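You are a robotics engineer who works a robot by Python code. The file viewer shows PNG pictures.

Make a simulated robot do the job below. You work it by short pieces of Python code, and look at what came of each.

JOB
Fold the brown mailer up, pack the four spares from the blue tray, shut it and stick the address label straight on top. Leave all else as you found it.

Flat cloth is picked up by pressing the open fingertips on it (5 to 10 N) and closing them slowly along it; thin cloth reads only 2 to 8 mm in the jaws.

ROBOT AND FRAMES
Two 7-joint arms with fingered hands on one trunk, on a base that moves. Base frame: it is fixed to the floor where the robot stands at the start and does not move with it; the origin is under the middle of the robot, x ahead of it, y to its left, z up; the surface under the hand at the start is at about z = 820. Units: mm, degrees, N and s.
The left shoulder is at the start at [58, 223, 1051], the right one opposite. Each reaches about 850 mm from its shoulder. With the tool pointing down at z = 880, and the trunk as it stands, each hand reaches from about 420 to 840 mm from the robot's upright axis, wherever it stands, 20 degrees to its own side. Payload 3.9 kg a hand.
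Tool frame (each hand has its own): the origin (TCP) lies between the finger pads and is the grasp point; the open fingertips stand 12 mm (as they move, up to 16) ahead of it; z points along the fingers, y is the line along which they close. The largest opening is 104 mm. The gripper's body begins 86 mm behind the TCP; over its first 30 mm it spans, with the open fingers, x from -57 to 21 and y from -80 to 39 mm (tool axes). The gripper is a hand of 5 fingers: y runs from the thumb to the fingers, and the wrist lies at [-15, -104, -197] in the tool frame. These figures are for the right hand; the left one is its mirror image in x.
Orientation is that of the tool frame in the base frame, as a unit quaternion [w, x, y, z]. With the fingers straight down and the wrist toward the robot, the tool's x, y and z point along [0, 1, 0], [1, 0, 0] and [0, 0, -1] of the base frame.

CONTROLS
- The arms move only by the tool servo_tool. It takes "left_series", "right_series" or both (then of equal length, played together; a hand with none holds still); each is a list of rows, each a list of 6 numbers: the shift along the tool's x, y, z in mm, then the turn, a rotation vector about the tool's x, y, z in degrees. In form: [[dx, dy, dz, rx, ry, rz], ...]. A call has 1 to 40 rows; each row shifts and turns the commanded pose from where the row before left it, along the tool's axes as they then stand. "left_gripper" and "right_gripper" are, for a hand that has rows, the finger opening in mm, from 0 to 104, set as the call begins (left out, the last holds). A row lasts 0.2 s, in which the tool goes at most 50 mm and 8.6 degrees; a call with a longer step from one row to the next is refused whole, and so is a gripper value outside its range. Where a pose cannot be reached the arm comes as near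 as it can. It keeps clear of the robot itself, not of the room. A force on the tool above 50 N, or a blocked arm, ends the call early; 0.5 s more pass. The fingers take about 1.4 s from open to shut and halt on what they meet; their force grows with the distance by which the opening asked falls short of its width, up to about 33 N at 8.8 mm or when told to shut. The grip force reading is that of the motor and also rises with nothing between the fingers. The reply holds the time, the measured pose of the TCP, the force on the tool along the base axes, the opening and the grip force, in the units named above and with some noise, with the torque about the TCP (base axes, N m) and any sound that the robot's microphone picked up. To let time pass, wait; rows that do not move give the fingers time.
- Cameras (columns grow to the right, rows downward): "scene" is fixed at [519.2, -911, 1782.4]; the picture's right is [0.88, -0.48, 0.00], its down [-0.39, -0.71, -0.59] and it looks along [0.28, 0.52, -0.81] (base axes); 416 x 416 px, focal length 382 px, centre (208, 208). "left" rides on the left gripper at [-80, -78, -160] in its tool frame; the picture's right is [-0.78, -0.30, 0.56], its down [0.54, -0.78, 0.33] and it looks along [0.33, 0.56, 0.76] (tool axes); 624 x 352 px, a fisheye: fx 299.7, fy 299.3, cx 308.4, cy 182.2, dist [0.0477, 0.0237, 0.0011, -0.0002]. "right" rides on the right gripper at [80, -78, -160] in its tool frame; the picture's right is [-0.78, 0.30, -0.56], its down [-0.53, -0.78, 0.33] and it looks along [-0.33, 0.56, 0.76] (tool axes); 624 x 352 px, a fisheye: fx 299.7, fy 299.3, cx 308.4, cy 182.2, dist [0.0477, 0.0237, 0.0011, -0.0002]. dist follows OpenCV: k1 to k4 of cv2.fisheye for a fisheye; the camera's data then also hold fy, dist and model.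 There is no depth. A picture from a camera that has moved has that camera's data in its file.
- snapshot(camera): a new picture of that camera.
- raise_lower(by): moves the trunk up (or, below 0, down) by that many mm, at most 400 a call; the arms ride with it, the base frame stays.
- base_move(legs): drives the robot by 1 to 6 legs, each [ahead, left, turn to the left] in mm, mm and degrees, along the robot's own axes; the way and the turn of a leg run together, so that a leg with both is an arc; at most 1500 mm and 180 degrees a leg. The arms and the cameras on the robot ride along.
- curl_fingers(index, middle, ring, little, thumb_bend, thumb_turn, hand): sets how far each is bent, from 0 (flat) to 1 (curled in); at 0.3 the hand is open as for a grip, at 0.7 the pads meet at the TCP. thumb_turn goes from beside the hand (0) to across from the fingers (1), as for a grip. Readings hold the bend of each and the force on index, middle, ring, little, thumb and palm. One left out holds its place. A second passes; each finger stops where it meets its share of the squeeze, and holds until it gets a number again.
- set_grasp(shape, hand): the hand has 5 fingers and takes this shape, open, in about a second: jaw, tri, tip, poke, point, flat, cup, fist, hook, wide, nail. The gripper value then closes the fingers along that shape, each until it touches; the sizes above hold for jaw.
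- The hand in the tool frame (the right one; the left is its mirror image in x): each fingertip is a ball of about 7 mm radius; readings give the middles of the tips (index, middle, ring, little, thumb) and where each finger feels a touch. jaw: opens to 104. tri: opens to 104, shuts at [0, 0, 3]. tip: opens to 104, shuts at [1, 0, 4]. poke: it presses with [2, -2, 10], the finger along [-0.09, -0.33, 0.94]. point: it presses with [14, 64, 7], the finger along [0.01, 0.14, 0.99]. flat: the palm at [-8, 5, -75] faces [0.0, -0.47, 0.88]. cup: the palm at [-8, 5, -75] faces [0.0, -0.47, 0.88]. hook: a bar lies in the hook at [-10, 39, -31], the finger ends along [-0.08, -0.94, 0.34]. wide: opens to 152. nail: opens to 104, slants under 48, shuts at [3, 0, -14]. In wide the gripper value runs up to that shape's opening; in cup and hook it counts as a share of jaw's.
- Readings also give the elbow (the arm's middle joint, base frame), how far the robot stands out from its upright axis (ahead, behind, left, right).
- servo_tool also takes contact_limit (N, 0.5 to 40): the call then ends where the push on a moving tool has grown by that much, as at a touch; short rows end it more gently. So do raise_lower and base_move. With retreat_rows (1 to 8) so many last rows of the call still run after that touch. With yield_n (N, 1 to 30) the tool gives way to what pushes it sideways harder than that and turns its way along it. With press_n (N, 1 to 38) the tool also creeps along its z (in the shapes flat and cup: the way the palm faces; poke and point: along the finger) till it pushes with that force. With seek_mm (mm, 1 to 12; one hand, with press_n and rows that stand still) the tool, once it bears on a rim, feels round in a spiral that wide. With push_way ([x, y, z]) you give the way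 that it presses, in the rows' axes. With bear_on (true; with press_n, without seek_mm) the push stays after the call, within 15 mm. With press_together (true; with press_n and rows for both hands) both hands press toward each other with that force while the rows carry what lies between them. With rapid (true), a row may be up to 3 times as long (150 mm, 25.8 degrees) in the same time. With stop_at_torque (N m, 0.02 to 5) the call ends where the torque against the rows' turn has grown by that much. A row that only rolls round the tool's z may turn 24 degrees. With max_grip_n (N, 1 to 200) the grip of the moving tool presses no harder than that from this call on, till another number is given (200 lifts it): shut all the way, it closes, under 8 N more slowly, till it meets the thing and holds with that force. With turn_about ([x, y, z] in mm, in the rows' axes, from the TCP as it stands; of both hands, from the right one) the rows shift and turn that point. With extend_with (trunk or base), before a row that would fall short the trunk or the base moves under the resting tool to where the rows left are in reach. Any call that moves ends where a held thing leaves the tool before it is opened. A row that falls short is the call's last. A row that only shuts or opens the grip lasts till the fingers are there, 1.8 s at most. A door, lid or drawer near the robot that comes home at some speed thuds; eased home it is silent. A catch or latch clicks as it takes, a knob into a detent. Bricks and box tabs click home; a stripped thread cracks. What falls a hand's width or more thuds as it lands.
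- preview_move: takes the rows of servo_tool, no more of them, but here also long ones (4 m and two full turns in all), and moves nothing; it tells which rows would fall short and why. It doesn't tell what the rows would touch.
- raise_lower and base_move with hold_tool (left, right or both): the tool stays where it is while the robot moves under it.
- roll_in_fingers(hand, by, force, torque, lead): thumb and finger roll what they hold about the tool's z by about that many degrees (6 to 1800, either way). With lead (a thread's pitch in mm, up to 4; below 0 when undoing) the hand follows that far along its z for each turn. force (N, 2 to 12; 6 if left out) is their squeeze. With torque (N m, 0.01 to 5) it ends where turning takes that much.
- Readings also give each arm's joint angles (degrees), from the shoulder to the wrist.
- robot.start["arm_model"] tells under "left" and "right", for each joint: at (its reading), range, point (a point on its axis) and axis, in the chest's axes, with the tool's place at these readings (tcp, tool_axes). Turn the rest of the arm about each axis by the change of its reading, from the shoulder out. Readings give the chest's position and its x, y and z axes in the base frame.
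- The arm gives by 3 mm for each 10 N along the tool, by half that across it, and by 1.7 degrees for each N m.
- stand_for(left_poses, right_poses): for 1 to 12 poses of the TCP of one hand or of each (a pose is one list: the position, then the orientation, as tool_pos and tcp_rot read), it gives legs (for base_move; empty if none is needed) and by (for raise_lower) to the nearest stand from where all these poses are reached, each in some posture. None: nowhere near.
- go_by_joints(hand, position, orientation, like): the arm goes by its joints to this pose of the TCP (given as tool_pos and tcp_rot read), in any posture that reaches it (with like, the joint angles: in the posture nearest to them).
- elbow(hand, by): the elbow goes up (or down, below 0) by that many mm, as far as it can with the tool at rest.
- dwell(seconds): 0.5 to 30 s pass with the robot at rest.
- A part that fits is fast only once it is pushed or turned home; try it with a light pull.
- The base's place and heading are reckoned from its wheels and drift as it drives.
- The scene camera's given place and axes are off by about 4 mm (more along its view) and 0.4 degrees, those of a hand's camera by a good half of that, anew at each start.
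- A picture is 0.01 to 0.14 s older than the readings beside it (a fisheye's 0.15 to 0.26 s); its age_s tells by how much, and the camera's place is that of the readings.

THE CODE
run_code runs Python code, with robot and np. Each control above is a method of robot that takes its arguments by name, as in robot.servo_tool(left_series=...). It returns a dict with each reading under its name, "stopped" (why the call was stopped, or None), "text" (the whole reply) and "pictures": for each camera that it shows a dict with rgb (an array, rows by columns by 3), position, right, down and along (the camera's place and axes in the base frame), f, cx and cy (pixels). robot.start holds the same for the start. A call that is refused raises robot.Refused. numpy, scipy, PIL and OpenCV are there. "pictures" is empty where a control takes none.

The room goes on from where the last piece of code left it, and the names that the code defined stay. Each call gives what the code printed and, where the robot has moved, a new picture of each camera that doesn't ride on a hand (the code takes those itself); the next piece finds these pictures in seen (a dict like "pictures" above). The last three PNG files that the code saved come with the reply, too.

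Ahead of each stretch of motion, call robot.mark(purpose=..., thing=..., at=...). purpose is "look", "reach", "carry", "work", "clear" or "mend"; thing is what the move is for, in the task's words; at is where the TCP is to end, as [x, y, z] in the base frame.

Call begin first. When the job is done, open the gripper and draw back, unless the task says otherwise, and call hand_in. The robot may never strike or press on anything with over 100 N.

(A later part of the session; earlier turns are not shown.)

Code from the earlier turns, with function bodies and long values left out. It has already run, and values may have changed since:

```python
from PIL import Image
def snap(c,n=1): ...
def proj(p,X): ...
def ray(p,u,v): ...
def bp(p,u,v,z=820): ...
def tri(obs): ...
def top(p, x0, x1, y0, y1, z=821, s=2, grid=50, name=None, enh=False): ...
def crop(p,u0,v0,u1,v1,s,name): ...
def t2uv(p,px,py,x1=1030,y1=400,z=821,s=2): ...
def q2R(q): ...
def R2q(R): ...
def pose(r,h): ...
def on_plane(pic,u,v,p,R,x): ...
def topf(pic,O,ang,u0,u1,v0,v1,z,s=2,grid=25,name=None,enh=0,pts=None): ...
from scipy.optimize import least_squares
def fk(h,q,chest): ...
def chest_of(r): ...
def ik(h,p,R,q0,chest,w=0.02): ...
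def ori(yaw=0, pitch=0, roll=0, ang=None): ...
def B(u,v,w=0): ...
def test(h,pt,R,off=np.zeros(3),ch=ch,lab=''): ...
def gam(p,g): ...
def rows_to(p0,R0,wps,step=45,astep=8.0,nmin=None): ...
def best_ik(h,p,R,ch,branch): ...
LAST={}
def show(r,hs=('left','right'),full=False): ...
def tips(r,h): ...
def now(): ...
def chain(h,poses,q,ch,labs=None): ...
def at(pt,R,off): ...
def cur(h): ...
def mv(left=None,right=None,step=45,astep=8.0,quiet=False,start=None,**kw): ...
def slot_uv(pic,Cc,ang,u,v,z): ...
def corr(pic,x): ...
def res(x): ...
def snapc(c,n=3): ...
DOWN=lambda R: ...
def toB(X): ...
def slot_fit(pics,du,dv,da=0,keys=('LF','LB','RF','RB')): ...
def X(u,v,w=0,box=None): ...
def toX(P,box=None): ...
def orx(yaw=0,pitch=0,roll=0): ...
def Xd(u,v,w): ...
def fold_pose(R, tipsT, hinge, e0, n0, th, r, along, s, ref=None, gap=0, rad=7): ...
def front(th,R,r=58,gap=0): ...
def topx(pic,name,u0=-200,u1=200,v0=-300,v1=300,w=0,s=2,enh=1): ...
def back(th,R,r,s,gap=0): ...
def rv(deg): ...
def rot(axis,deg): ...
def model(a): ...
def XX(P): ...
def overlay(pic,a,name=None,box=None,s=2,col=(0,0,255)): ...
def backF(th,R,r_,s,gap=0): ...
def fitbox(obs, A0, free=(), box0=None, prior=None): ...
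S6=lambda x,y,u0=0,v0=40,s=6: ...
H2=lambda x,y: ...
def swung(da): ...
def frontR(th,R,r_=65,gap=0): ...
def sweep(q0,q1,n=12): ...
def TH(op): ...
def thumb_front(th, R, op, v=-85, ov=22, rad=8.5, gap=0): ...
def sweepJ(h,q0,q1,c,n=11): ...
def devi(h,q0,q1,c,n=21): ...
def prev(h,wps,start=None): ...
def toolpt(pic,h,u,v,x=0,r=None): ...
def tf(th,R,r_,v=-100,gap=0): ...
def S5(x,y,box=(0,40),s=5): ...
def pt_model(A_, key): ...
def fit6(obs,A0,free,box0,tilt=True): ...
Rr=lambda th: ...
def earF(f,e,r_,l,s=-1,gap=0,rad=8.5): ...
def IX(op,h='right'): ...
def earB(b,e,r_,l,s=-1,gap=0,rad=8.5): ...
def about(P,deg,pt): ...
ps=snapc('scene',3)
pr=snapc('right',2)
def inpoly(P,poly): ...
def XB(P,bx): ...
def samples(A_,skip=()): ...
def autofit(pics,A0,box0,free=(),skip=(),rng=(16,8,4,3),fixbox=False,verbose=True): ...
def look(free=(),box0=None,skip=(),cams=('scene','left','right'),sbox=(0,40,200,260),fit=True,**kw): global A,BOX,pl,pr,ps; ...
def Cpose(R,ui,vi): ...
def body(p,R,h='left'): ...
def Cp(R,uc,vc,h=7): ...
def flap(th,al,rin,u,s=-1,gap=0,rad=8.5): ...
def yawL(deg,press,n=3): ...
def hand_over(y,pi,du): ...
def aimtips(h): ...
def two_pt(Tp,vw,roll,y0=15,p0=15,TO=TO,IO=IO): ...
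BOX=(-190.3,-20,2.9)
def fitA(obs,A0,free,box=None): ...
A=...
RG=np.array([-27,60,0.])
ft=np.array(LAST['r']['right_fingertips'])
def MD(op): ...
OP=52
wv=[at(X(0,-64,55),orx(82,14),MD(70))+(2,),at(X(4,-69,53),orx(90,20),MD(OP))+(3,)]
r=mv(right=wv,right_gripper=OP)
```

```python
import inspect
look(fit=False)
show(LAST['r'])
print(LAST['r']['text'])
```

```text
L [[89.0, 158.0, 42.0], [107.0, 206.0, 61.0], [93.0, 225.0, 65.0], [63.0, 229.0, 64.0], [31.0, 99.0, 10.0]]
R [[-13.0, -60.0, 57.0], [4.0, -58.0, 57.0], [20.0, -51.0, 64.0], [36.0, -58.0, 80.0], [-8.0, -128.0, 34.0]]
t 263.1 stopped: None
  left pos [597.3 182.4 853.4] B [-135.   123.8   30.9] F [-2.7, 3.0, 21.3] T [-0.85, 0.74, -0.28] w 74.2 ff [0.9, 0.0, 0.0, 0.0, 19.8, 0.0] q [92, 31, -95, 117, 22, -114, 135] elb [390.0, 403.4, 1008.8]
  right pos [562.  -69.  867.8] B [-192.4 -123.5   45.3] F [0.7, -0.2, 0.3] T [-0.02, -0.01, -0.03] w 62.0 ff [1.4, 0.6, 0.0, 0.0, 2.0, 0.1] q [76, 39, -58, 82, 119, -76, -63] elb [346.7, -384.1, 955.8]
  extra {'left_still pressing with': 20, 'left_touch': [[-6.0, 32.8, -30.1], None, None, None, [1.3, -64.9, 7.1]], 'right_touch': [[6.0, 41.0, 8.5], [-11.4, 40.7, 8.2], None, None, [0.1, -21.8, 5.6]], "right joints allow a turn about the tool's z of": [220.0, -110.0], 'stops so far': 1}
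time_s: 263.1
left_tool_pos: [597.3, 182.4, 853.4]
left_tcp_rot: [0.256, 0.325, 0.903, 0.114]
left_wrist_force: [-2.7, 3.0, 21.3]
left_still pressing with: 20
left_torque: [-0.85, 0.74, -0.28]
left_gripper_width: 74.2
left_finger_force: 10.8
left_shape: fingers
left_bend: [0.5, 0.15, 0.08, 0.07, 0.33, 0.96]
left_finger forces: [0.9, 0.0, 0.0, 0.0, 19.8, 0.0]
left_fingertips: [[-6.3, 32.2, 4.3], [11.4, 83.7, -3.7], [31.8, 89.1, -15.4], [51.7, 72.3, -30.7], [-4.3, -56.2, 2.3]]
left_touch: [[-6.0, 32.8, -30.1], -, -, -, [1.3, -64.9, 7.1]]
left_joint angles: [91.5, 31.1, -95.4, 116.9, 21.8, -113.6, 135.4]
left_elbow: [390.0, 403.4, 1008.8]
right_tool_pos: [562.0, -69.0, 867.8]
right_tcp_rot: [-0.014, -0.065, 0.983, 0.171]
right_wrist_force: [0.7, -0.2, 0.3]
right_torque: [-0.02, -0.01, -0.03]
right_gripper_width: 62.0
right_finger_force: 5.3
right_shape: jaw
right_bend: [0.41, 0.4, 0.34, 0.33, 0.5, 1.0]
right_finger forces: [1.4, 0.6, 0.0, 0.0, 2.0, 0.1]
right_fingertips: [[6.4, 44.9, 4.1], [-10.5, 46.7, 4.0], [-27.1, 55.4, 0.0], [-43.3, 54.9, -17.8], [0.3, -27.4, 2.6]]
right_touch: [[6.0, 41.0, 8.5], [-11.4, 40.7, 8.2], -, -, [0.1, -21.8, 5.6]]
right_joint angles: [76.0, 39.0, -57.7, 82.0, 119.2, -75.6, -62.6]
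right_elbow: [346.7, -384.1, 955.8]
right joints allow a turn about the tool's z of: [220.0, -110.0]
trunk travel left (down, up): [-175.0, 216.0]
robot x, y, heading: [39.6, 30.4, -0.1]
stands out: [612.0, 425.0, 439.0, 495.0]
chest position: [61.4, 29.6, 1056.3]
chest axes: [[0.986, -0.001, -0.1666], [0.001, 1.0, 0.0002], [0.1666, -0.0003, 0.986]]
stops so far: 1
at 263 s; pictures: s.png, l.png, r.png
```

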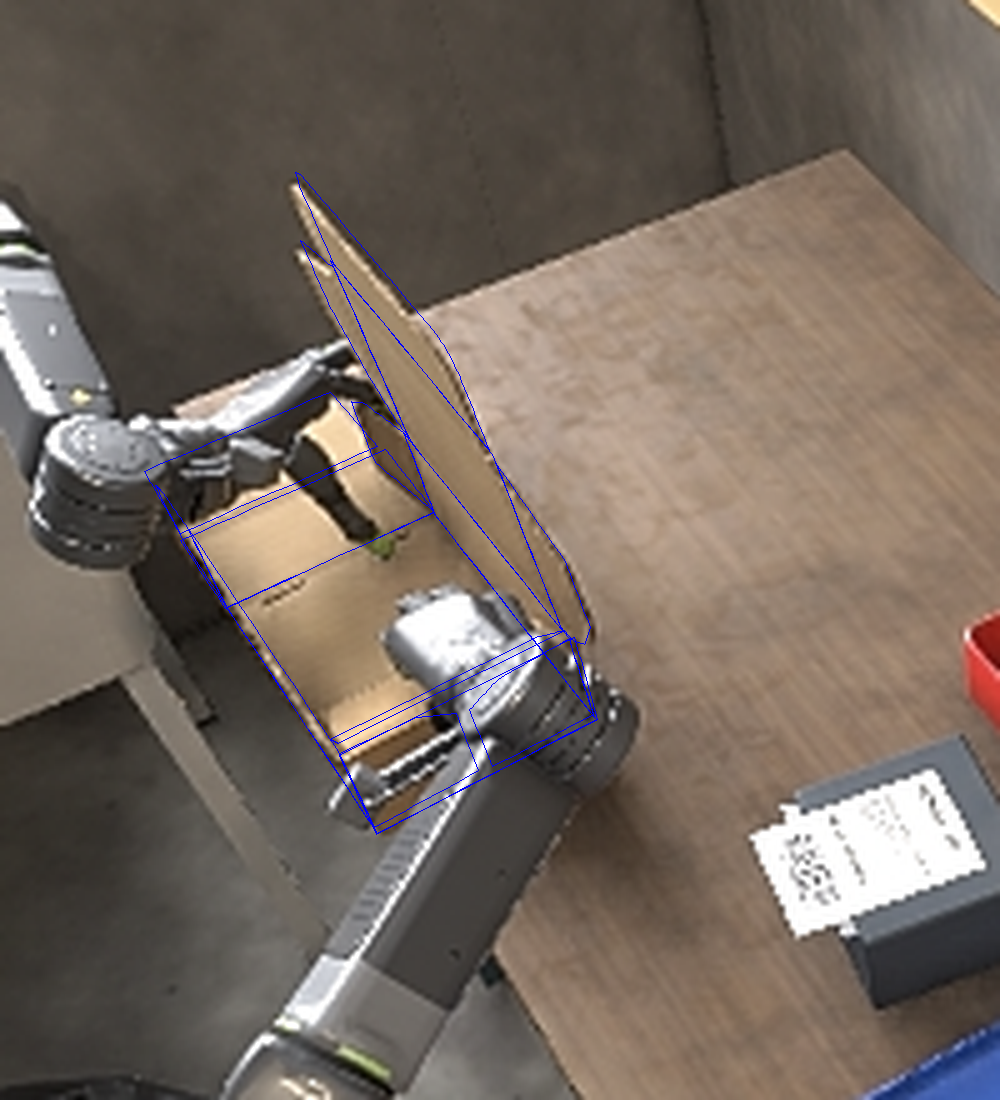

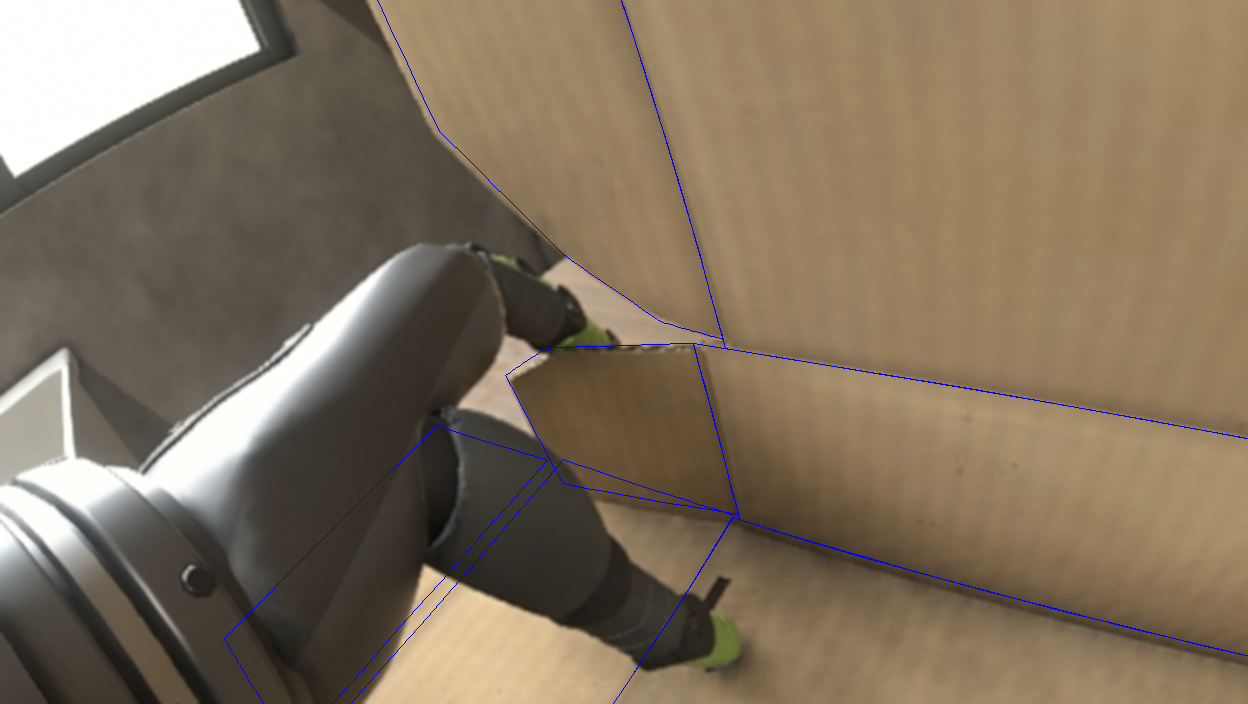

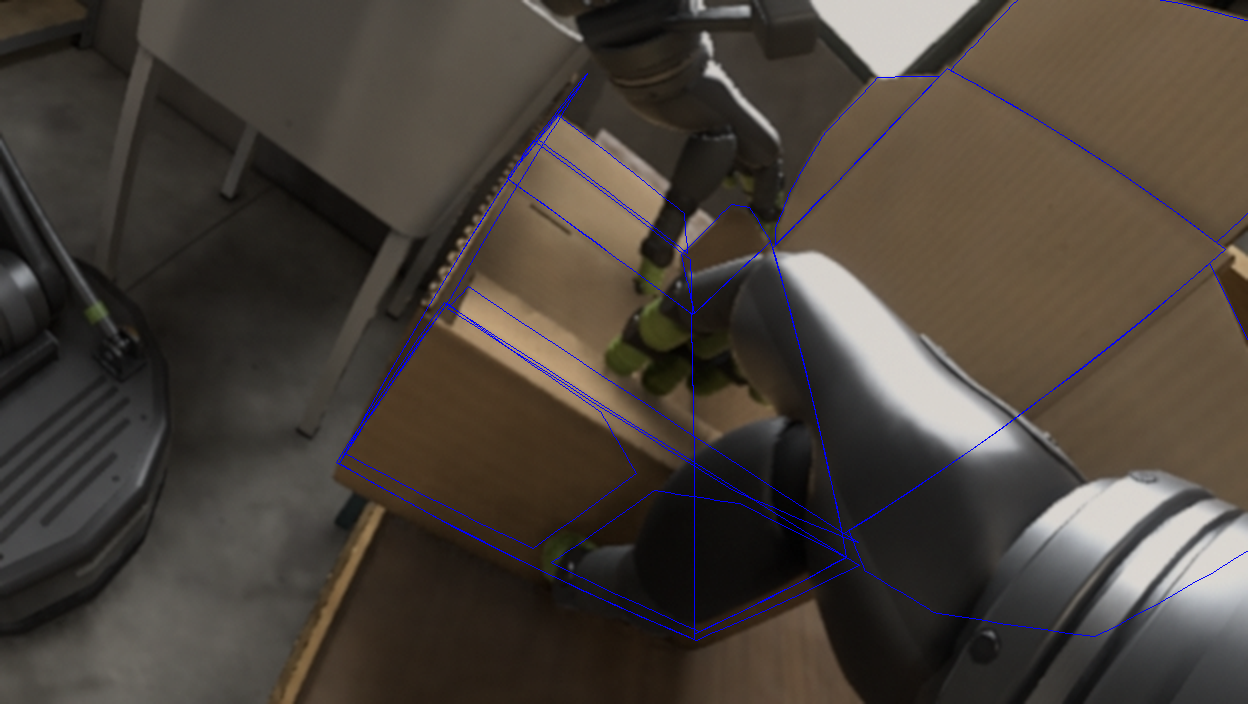

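```python
robot.mark(purpose='work',thing='right side wall of the mailer',at=X(-5,-117,39).round().tolist())
print(toX(cur('right')[0]))
r=mv(right=[(X(-5,-118.5,41),orx(90,10),7)],right_gripper=20,max_grip_n=12)
print(r['right_fingertips'],r['right_finger_force'],r['right_bend'])
look(fit=False)
```

```text
[  -7.28832253 -103.21833412   45.3       ]
t 264.6 stopped: stopped in row 6 (right hand): the held thing left the tool; the commanded pose is now the measured one
  right pos [565.5 -75.  866.5] B [-189.4 -129.7   44. ] F [-0.3, 1.1, 0.8] T [0.06, 0.01, -0.02] w 55.9 ff [1.6, 0.2, 0.0, 0.0, 0.1, 0.0] q [78, 38, -59, 82, 116, -78, -61] elb [354.3, -383.6, 963.9]
  extra {'left_still pressing with': 20, 'left_touch': [[-5.8, 33.0, -30.2], None, None, None, [1.3, -63.9, 8.0]], 'right_touch': [[6.0, 37.2, 8.6], [-10.8, 36.7, 8.5], None, None, None], "right joints allow a turn about the tool's z of": [220.0, -120.0], 'stops so far': 1, 'stopped in row 6 (right hand)': 'the held thing left the tool; the commanded pose is now the measured one'}
   err right [-0.9  8.8  3. ] 4.9
[[5.7, 40.8, 4.3], [-11.7, 43.1, 3.9], [-26.8, 51.7, 0.3], [-43.3, 54.9, -17.8], [1.6, -22.7, 2.5]] 4.8 [0.43, 0.43, 0.36, 0.33, 0.53, 1.0]
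L [[89.0, 158.0, 42.0], [107.0, 207.0, 61.0], [92.0, 226.0, 65.0], [63.0, 229.0, 64.0], [31.0, 99.0, 10.0]]
R [[-10.0, -69.0, 50.0], [7.0, -67.0, 51.0], [22.0, -60.0, 57.0], [39.0, -61.0, 75.0], [-6.0, -131.0, 36.0]]
at 265 s; pictures: scene, s.png, l.png, r.png
```

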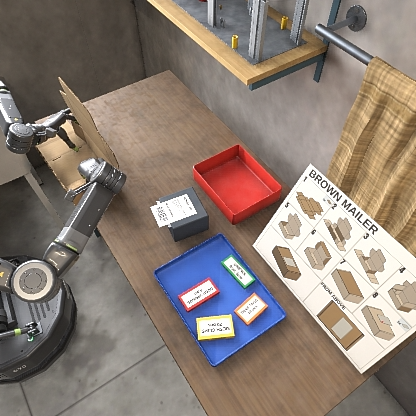

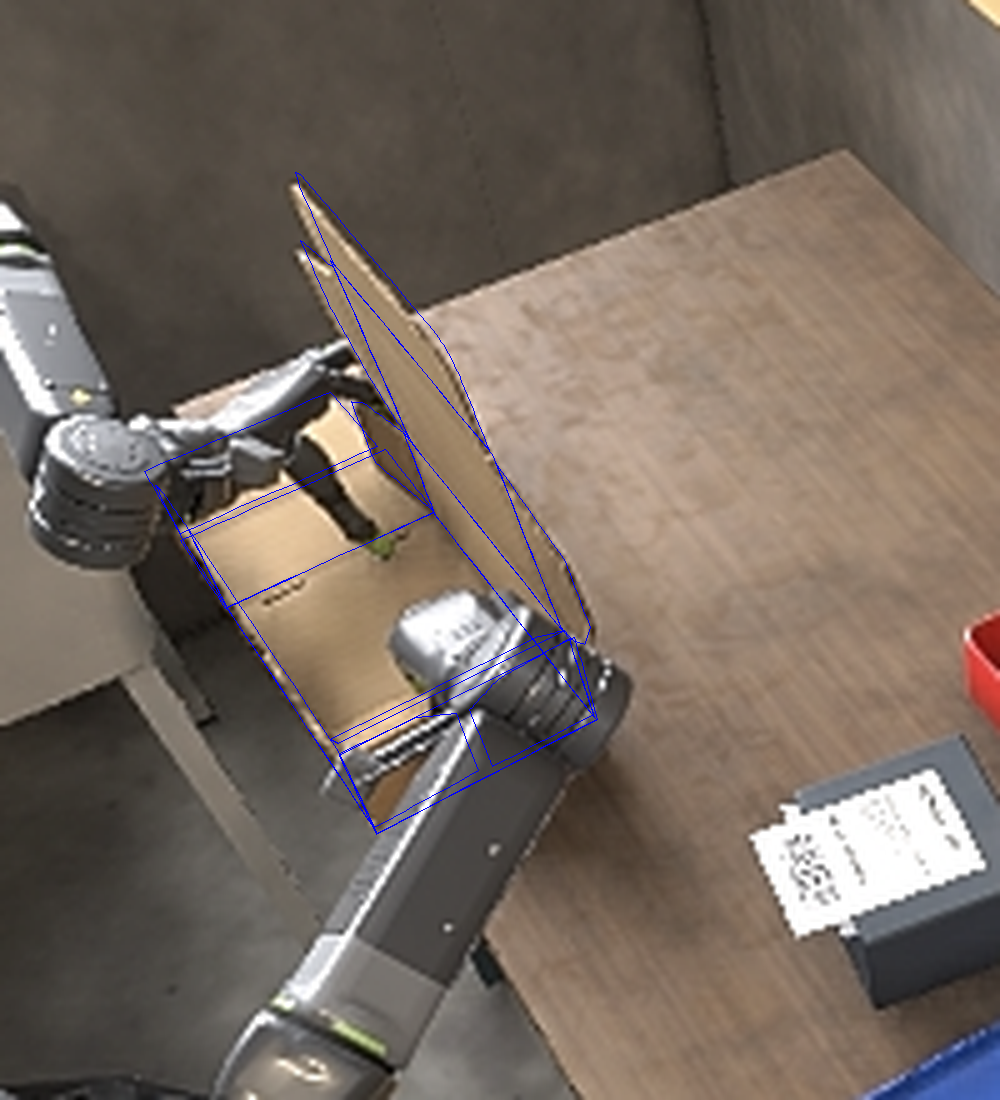

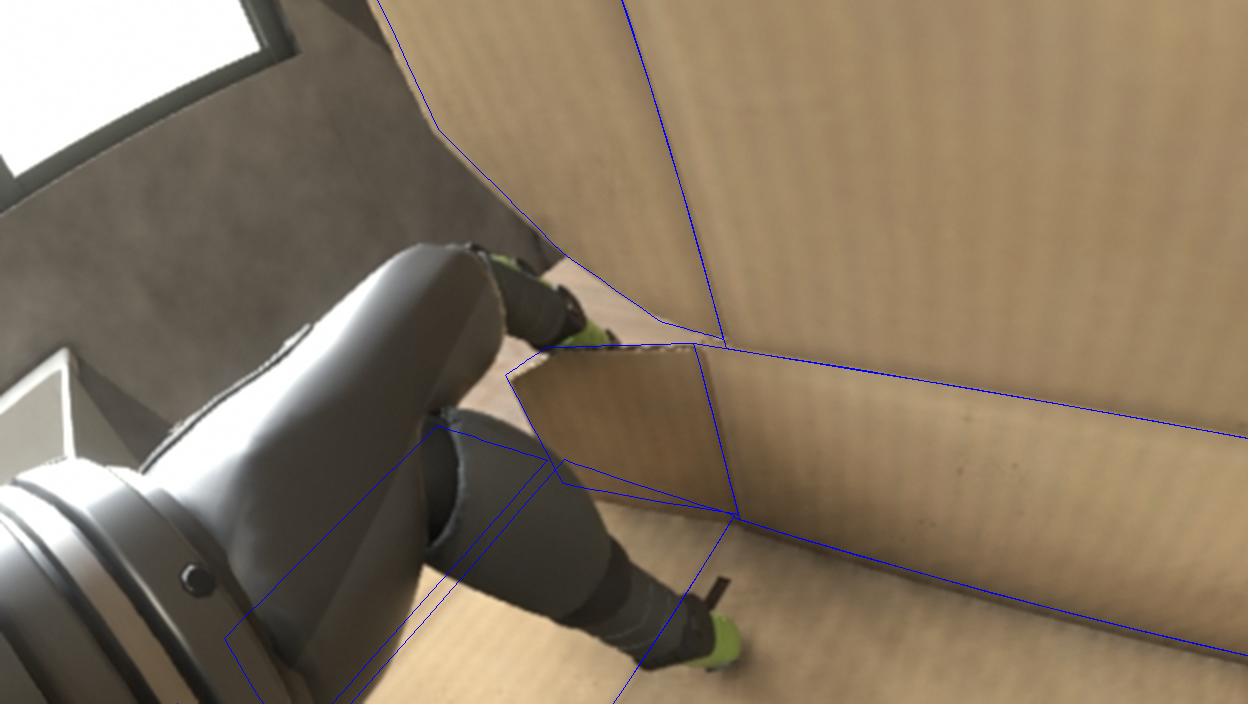

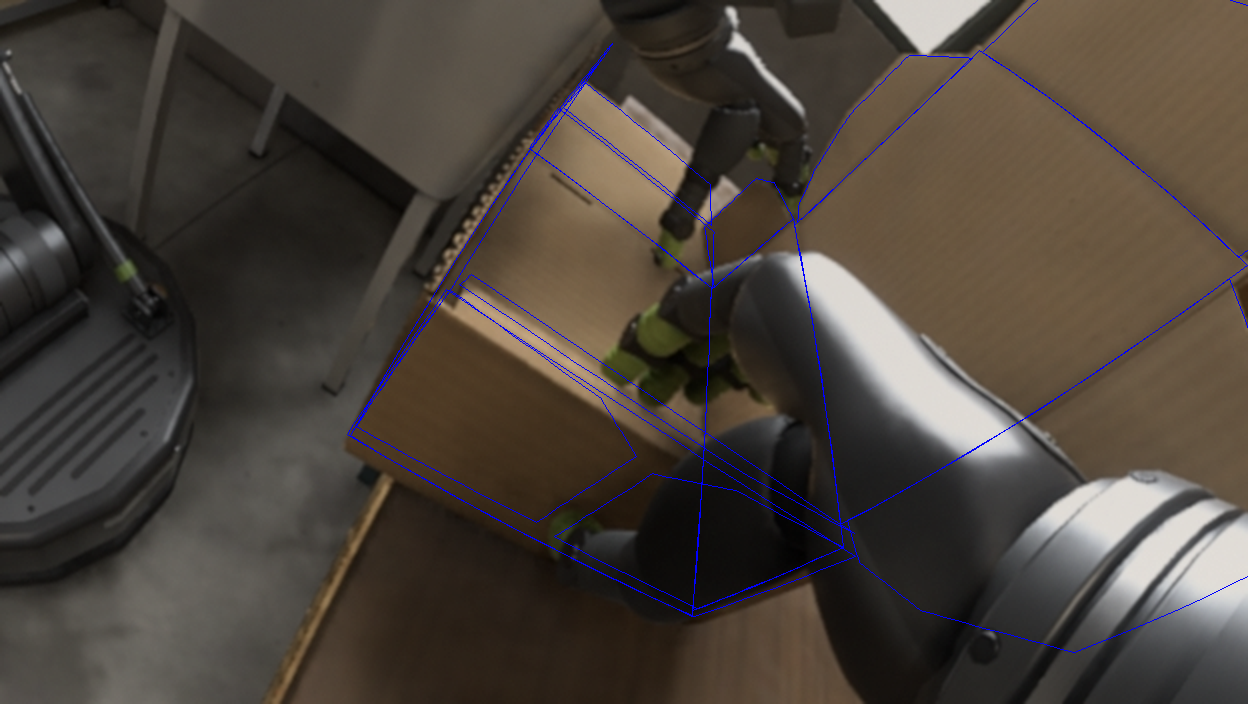

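```python
Rn=orx(90,8)
thumb=np.array(LAST['r']['right_fingertips'][4])
p,_=at(X(-6,-129,37),Rn,thumb)
print(toX(p))
r=mv(right=[(p,Rn,5),(p,Rn,5)],right_gripper=0,max_grip_n=15)
print(r['right_fingertips'],r['right_finger_force'],r['right_bend'])
print('R',toX(tips(LAST['r'],'right')).round().tolist())
```

```text
[  -4.4        -106.86884759   42.63489956]
t 267.4 stopped: None
  right pos [564.9 -74.  864.9] B [-189.9 -128.7   42.4] F [-0.2, -2.5, 1.7] T [0.04, 0.02, 0.05] w 48.2 ff [2.2, 0.3, 0.0, 0.0, 4.6, 0.1] q [82, 37, -62, 83, 111, -79, -56] elb [363.2, -380.0, 978.8]
  extra {'left_mean force': [-2.55, 4.31, 20.09], 'left_still pressing with': 20, 'left_touch': [[-5.9, 32.8, -30.7], None, None, None, [1.2, -63.5, 8.2]], 'right_mean force': [0.29, -1.79, 2.81], 'right_touch': [[5.8, 32.6, 7.1], [-11.4, 31.6, 8.4], None, None, [1.4, -14.7, 2.9]], "right joints allow a turn about the tool's z of": [240.0, -120.0], 'stops so far': 1}
   err right [-0.5 -1.8 -0.2] 0.5
[[6.4, 36.3, 4.4], [-10.5, 38.3, 3.8], [-27.1, 42.0, 0.3], [-43.3, 54.9, -17.8], [0.3, -20.0, 1.9]] 9.3 [0.48, 0.46, 0.44, 0.33, 0.59, 1.0]
R [[-11.0, -72.0, 43.0], [6.0, -70.0, 44.0], [22.0, -67.0, 48.0], [39.0, -57.0, 67.0], [-6.0, -128.0, 38.0]]
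at 267 s; pictures: scene
```

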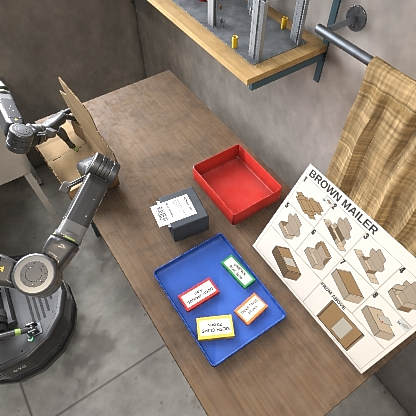

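```python
r=show(robot.dwell(seconds=1.0),['right'])
print(r['right_fingertips'],r['right_finger_force'],r['right_bend'])
print('R',toX(tips(LAST['r'],'right')).round().tolist())
pr=snapc('right',2); overlay(pr,A,'r.png',None,2); Image.fromarray(pr['rgb']).resize((1248,704),Image.LANCZOS).save('r0.png')
```

```text
t 269.8 stopped: None
  right pos [565.7 -75.8 862.6] B [-189.3 -130.6   40.1] F [0.5, -9.8, -0.1] T [-0.03, -0.01, -0.04] w 36.3 ff [2.3, 0.1, 0.0, 0.0, 11.9, 0.0] q [82, 37, -62, 83, 110, -79, -56] elb [362.3, -376.6, 975.3]
  extra {'left_mean force': [-2.36, 4.71, 20.37], 'left_still pressing with': 20, 'left_touch': [[-5.7, 32.9, -30.8], None, None, None, [0.4, -63.6, 8.2]], 'right_mean force': [0.83, -8.67, 0.55], 'right_touch': [[5.3, 23.3, 5.4], None, None, None, [0.8, -9.6, 2.8]], 'stops so far': 1}
[[5.9, 27.8, 3.1], [-11.2, 29.6, 2.8], [-26.9, 28.0, 0.8], [-42.9, 40.8, -11.6], [1.2, -16.4, 2.1]] 14.8 [0.55, 0.53, 0.54, 0.45, 0.62, 1.0]
R [[-10.0, -82.0, 41.0], [7.0, -81.0, 41.0], [23.0, -83.0, 43.0], [39.0, -72.0, 57.0], [-6.0, -126.0, 36.0]]
at 270 s; pictures: scene, r.png, r0.png
```

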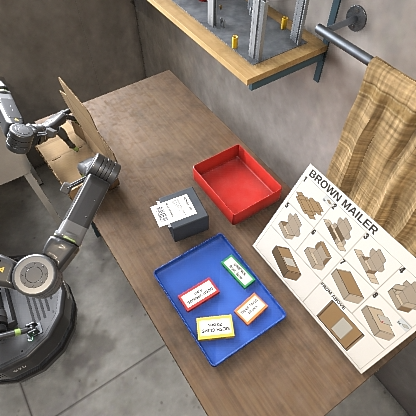

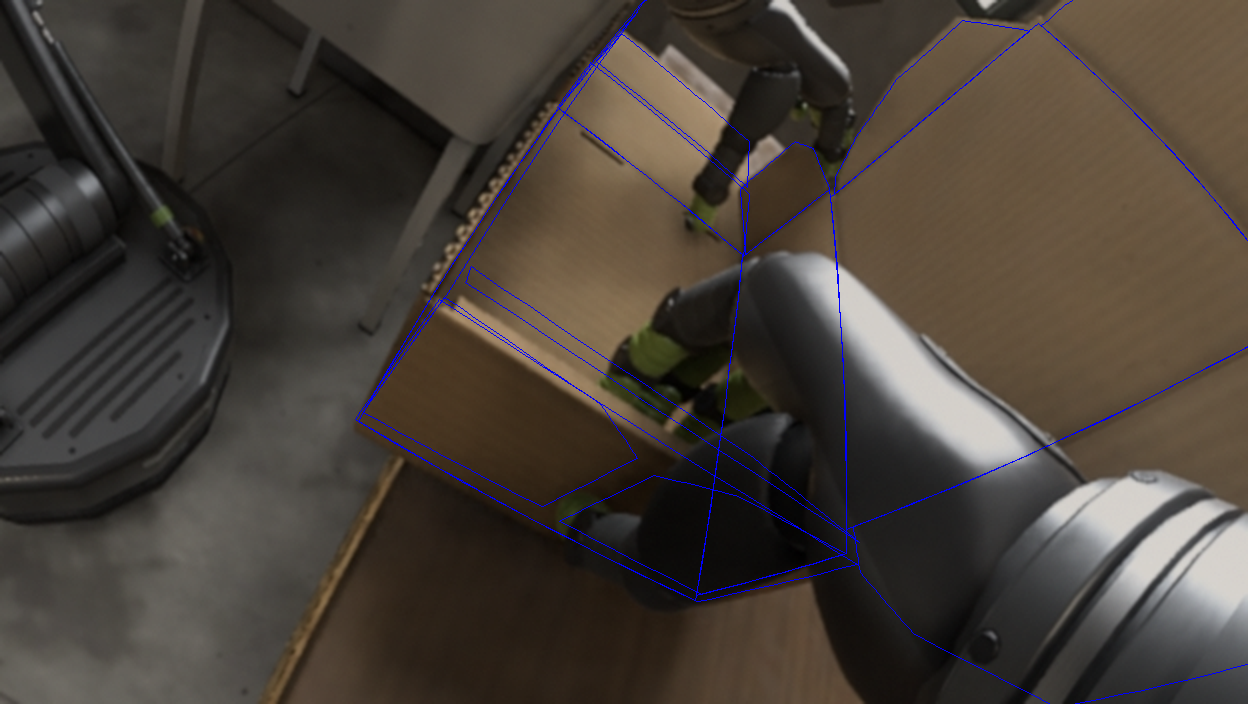

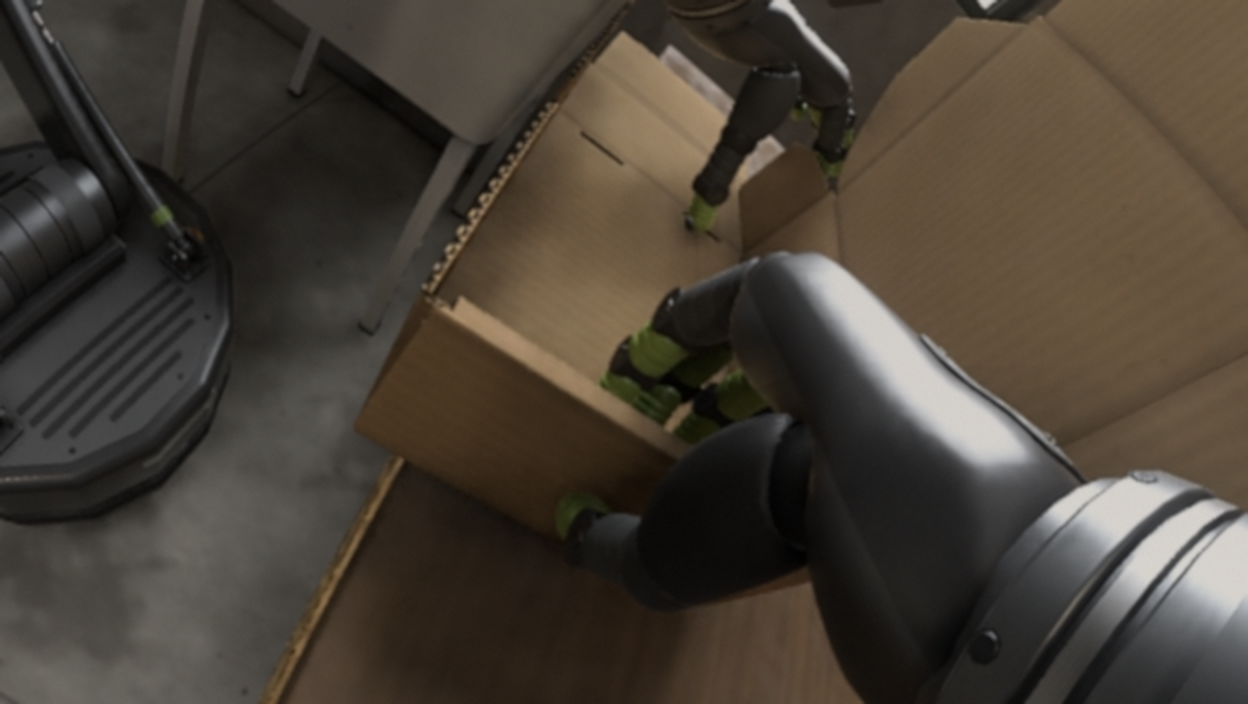

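```python
Rn=orx(90,4)
p=X(-4.5,-116.5,40)
r=mv(right=[(p,Rn,4),(p,Rn,5)])
print(r['right_fingertips'],r['right_finger_force'],r['right_bend'])
print('R',toX(tips(LAST['r'],'right')).round().tolist(), toX(cur('right')[0]))
```

```text
t 272.0 stopped: None
  right pos [567.5 -82.  861.8] B [-188.  -136.9   39.3] F [-0.2, -8.2, -1.0] T [-0.02, 0.01, 0.0] w 28.0 ff [2.4, 0.1, 0.8, 0.1, 11.1, 0.1] q [83, 37, -64, 84, 108, -81, -55] elb [366.0, -374.5, 983.0]
  extra {'left_mean force': [-2.7, 4.57, 20.45], 'left_still pressing with': 20, 'left_touch': [[-5.7, 33.6, -31.4], None, None, None, [0.8, -62.8, 7.6]], 'right_mean force': [0.58, -6.95, -0.04], 'right_touch': [[6.2, 18.5, 5.1], None, [-27.5, 17.3, 2.3], None, [1.2, -4.7, 2.2]], "right joints allow a turn about the tool's z of": [230.0, -120.0], 'stops so far': 1}
   err right [ 0.9 -0.2 -0.7] 0.2
[[6.3, 24.0, 3.2], [-9.8, 25.1, 3.1], [-28.0, 23.0, 0.5], [-42.9, 40.8, -11.6], [0.5, -9.9, 1.6]] 15.3 [0.58, 0.57, 0.58, 0.45, 0.63, 1.0]
R [[-10.0, -93.0, 38.0], [6.0, -92.0, 38.0], [24.0, -94.0, 40.0], [39.0, -77.0, 54.0], [-4.0, -127.0, 37.0]] [  -3.64497333 -116.85563615   39.3       ]
at 272 s; pictures: scene
```

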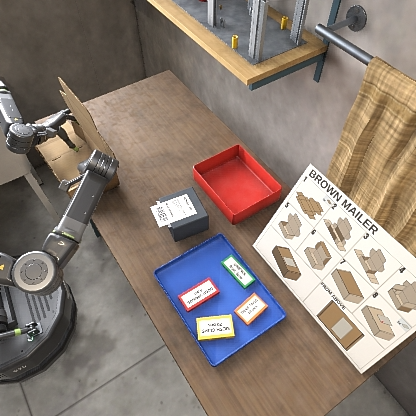

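```python
p=X(-4.5,-121.5,40)
r=mv(right=[(p,Rn,3),(p,Rn,5)])
print(r['right_fingertips'],r['right_finger_force'],r['right_bend'])
print('R',toX(tips(LAST['r'],'right')).round().tolist(), toX(cur('right')[0]))
```

```text
t 274.5 stopped: None
  right pos [567.2 -82.5 863.7] B [-188.4 -137.4   41.2] F [0.9, -2.5, 0.7] T [-0.01, 0.0, 0.02] w 26.5 ff [5.0, 1.5, 1.6, 0.0, 10.6, 0.1] q [83, 37, -63, 84, 109, -81, -55] elb [362.8, -377.1, 982.5]
  extra {'left_mean force': [-2.91, 3.98, 20.61], 'left_still pressing with': 20, 'left_touch': [[-6.3, 32.5, -30.4], None, None, None, [0.9, -64.4, 7.9]], 'right_mean force': [0.14, -1.67, -0.05], 'right_touch': [[6.0, 18.8, 4.9], [-10.2, 19.1, 4.3], [-27.0, 18.3, 1.1], None, [1.5, -3.5, 2.1]], "right joints allow a turn about the tool's z of": [230.0, -120.0], 'stops so far': 1}
   err right [-0.1  4.2  1.2] 0.4
[[6.7, 24.5, 3.6], [-9.8, 25.1, 3.1], [-27.3, 24.6, 0.0], [-42.9, 40.8, -11.6], [1.3, -8.5, 1.9]] 15.3 [0.57, 0.57, 0.58, 0.45, 0.64, 1.0]
R [[-11.0, -93.0, 39.0], [6.0, -92.0, 40.0], [23.0, -93.0, 43.0], [39.0, -77.0, 56.0], [-5.0, -126.0, 39.0]] [  -4.01143664 -117.30918289   41.2       ]
at 275 s; pictures: scene
```

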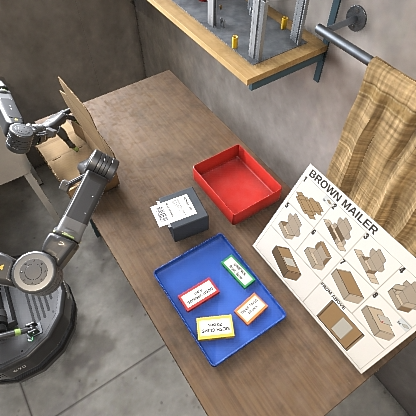

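```python
r=show(robot.servo_tool(right_series=[[0.]*6]*7,right_gripper=0,max_grip_n=30),['right'])
print(r['right_fingertips'],r['right_finger_force'],r['right_bend'])
print('R',toX(tips(LAST['r'],'right')).round().tolist(), toX(cur('right')[0]))
```

```text
t 276.0 stopped: None
  right pos [566.7 -83.5 864.3] B [-189.  -138.3   41.8] F [1.2, -4.8, 0.2] T [0.03, 0.0, 0.08] w 22.8 ff [11.4, 4.3, 2.9, 0.0, 23.2, 0.1] q [83, 37, -63, 84, 109, -81, -55] elb [362.8, -376.8, 984.1]
  extra {'left_mean force': [-3.12, 4.39, 20.78], 'left_still pressing with': 20, 'left_touch': [[-4.5, 33.3, -30.2], None, None, None, [1.1, -64.1, 7.7]], 'right_mean force': [1.23, -3.22, 0.11], 'right_touch': [[5.7, 18.7, 3.7], [-11.0, 17.9, 3.2], [-27.9, 17.6, 1.0], None, [1.1, -3.8, 2.1]], "right joints allow a turn about the tool's z of": [230.0, -120.0], 'stops so far': 1}
[[5.5, 22.5, 3.7], [-11.0, 22.7, 1.3], [-28.4, 22.3, 0.1], [-41.6, 38.4, -11.5], [1.2, -7.8, 2.1]] 30.1 [0.59, 0.59, 0.59, 0.47, 0.65, 1.0]
R [[-10.0, -96.0, 40.0], [6.0, -95.0, 42.0], [24.0, -96.0, 43.0], [37.0, -80.0, 56.0], [-6.0, -126.0, 39.0]] [  -4.64533022 -118.23014919   41.8       ]
at 276 s; pictures: scene
```

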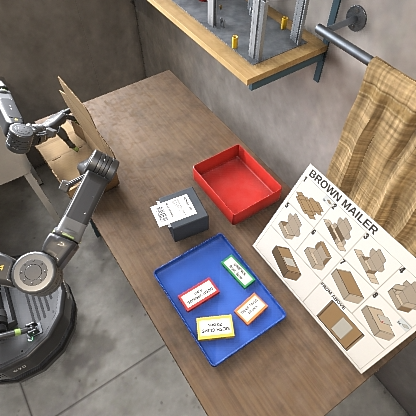

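```python
A['iR']=168
look(fit=False)
Image.fromarray(pr['rgb']).crop((150,100,450,320)).resize((1200,880),Image.LANCZOS).save('r.png')
Image.fromarray(ps['rgb']).crop((20,110,140,220)).resize((1200,1100),Image.LANCZOS).save('s.png')
print(LAST['r']['text'][-600:])
```

```text
L [[89.0, 158.0, 42.0], [107.0, 207.0, 61.0], [93.0, 226.0, 65.0], [63.0, 229.0, 64.0], [31.0, 99.0, 10.0]]
R [[-10.0, -96.0, 40.0], [6.0, -95.0, 42.0], [24.0, -96.0, 43.0], [37.0, -80.0, 56.0], [-6.0, -126.0, 39.0]]
2.7, 1.3], [-28.4, 22.3, 0.1], [-41.6, 38.4, -11.5], [1.2, -7.8, 2.1]]
right_touch: [[5.7, 18.7, 3.7], [-11.0, 17.9, 3.2], [-27.9, 17.6, 1.0], -, [1.1, -3.8, 2.1]]
right_joint angles: [83.4, 37.3, -63.3, 83.5, 108.7, -81.0, -55.4]
right_elbow: [362.8, -376.8, 984.1]
right joints allow a turn about the tool's z of: [230.0, -120.0]
trunk travel left (down, up): [-175.0, 217.0]
robot x, y, heading: [39.6, 30.4, -0.1]
stands out: [610.0, 424.0, 438.0, 487.0]
chest position: [62.2, 29.4, 1056.8]
chest axes: [[0.986, -0.0009, -0.1669], [0.0011, 1.0, 0.0008], [0.1669, -0.0009, 0.986]]
stops so far: 1
at 278 s; pictures: l.png, r.png, s.png
```

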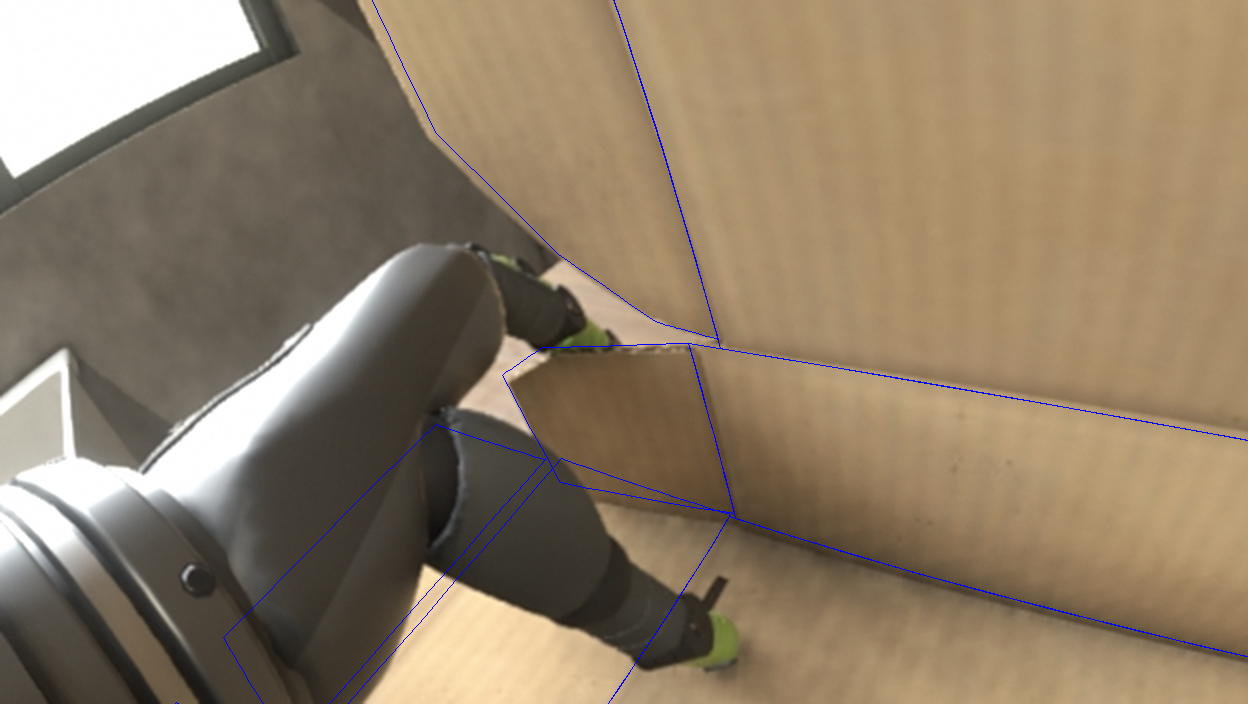

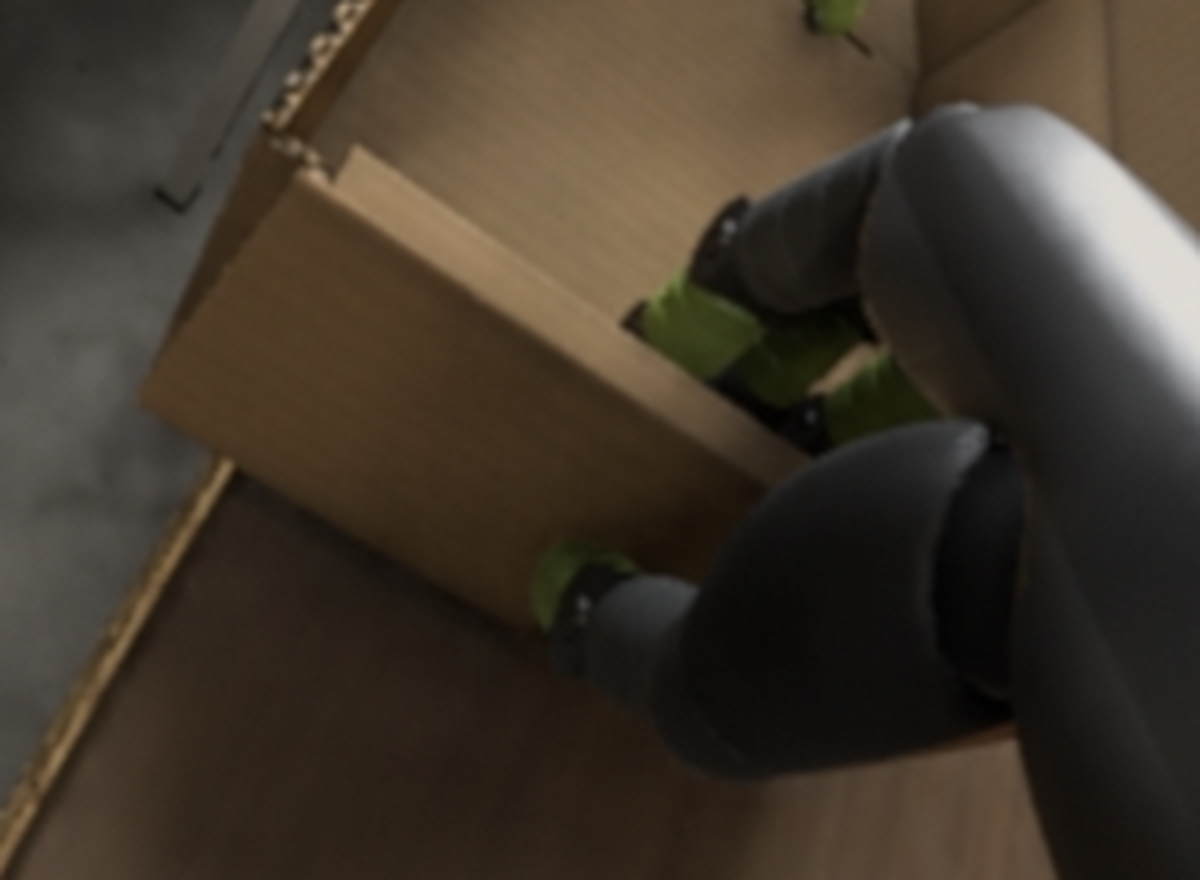

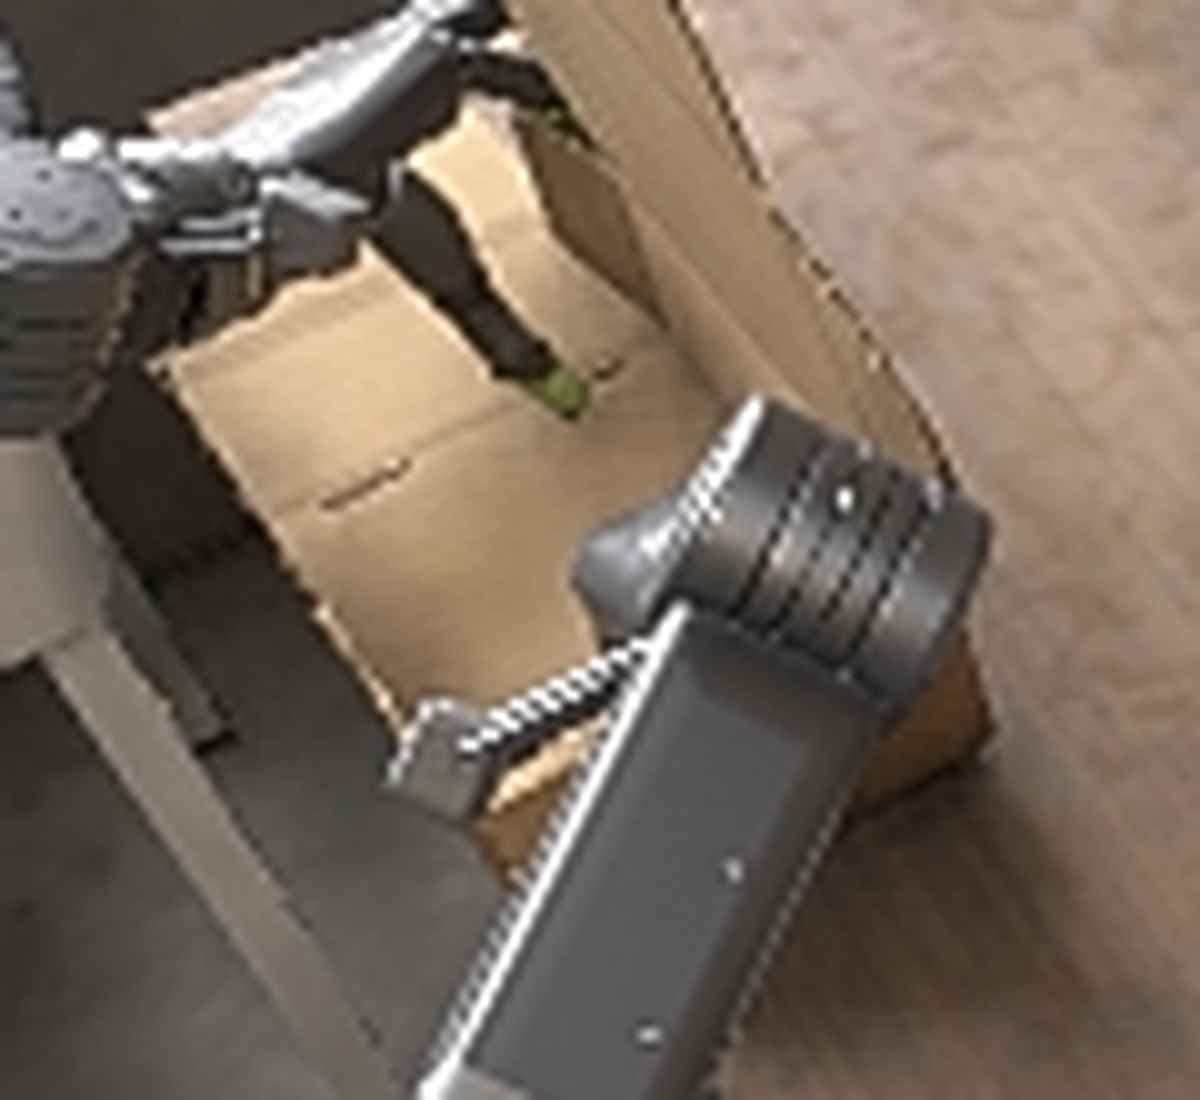

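```python
cam=toX(np.array(pr['position'])); print('cam',cam)
def onplane(pic,uv,ax,val):
    o=toX(np.array(pic['position'])); d=toX(np.array(pic['position'])+ray(pic,*uv)*100)-o if len(inspect.signature(ray).parameters)==3 else toX(np.array(pic['position'])+ray(pic,uv)*100)-o
    t=(val-o[ax])/d[ax]; return o+t*d
c=lambda x,y:(x/4+150-.5,y/4+100-.5)
for n,uv in dict(outer_top=c(303,172),notch=c(335,182),strip_in=c(358,146),outer_bot=c(141,402),front_top=c(264,120),s_out2=c(700,440),s_in2=c(735,395)).items():
    print(n,'w=80',onplane(pr,uv,2,80).round(1),'w=0',onplane(pr,uv,2,-2).round(1),'v=-121',onplane(pr,uv,1,-121).round(1))
Image.fromarray(pr['rgb']).crop((200,115,280,175)).resize((1280,960),Image.BICUBIC).save('r.png')
```

```text
cam [ -84.24682942 -208.03114446  195.16488456]
outer_top w=80 [ -78.2 -120.1   80. ] w=0 [-73.9 -57.5  -2. ] v=-121 [ -78.3 -121.    81.2]
notch w=80 [ -74.3 -118.6   80. ] w=0 [-67.2 -54.9  -2. ] v=-121 [ -74.6 -121.    83.1]
strip_in w=80 [ -74.2 -111.9   80. ] w=0 [-67.1 -43.5  -2. ] v=-121 [ -75.2 -121.    90.9]
outer_bot w=80 [ -80.1 -156.2   80. ] w=0 [ -77.1 -119.3   -2. ] v=-121 [ -77.2 -121.     1.9]
front_top w=80 [ -85.5 -117.    80. ] w=0 [-86.5 -52.1  -2. ] v=-121 [ -85.5 -121.    85.1]
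s_out2 w=80 [ -16.  -119.9   80. ] w=0 [ 32.6 -57.2  -2. ] v=-121 [ -16.8 -121.    81.4]
s_in2 w=80 [ -12.5 -110.    80. ] w=0 [ 38.5 -40.1  -2. ] v=-121 [ -20.6 -121.    93. ]
at 278 s; pictures: r.png
```

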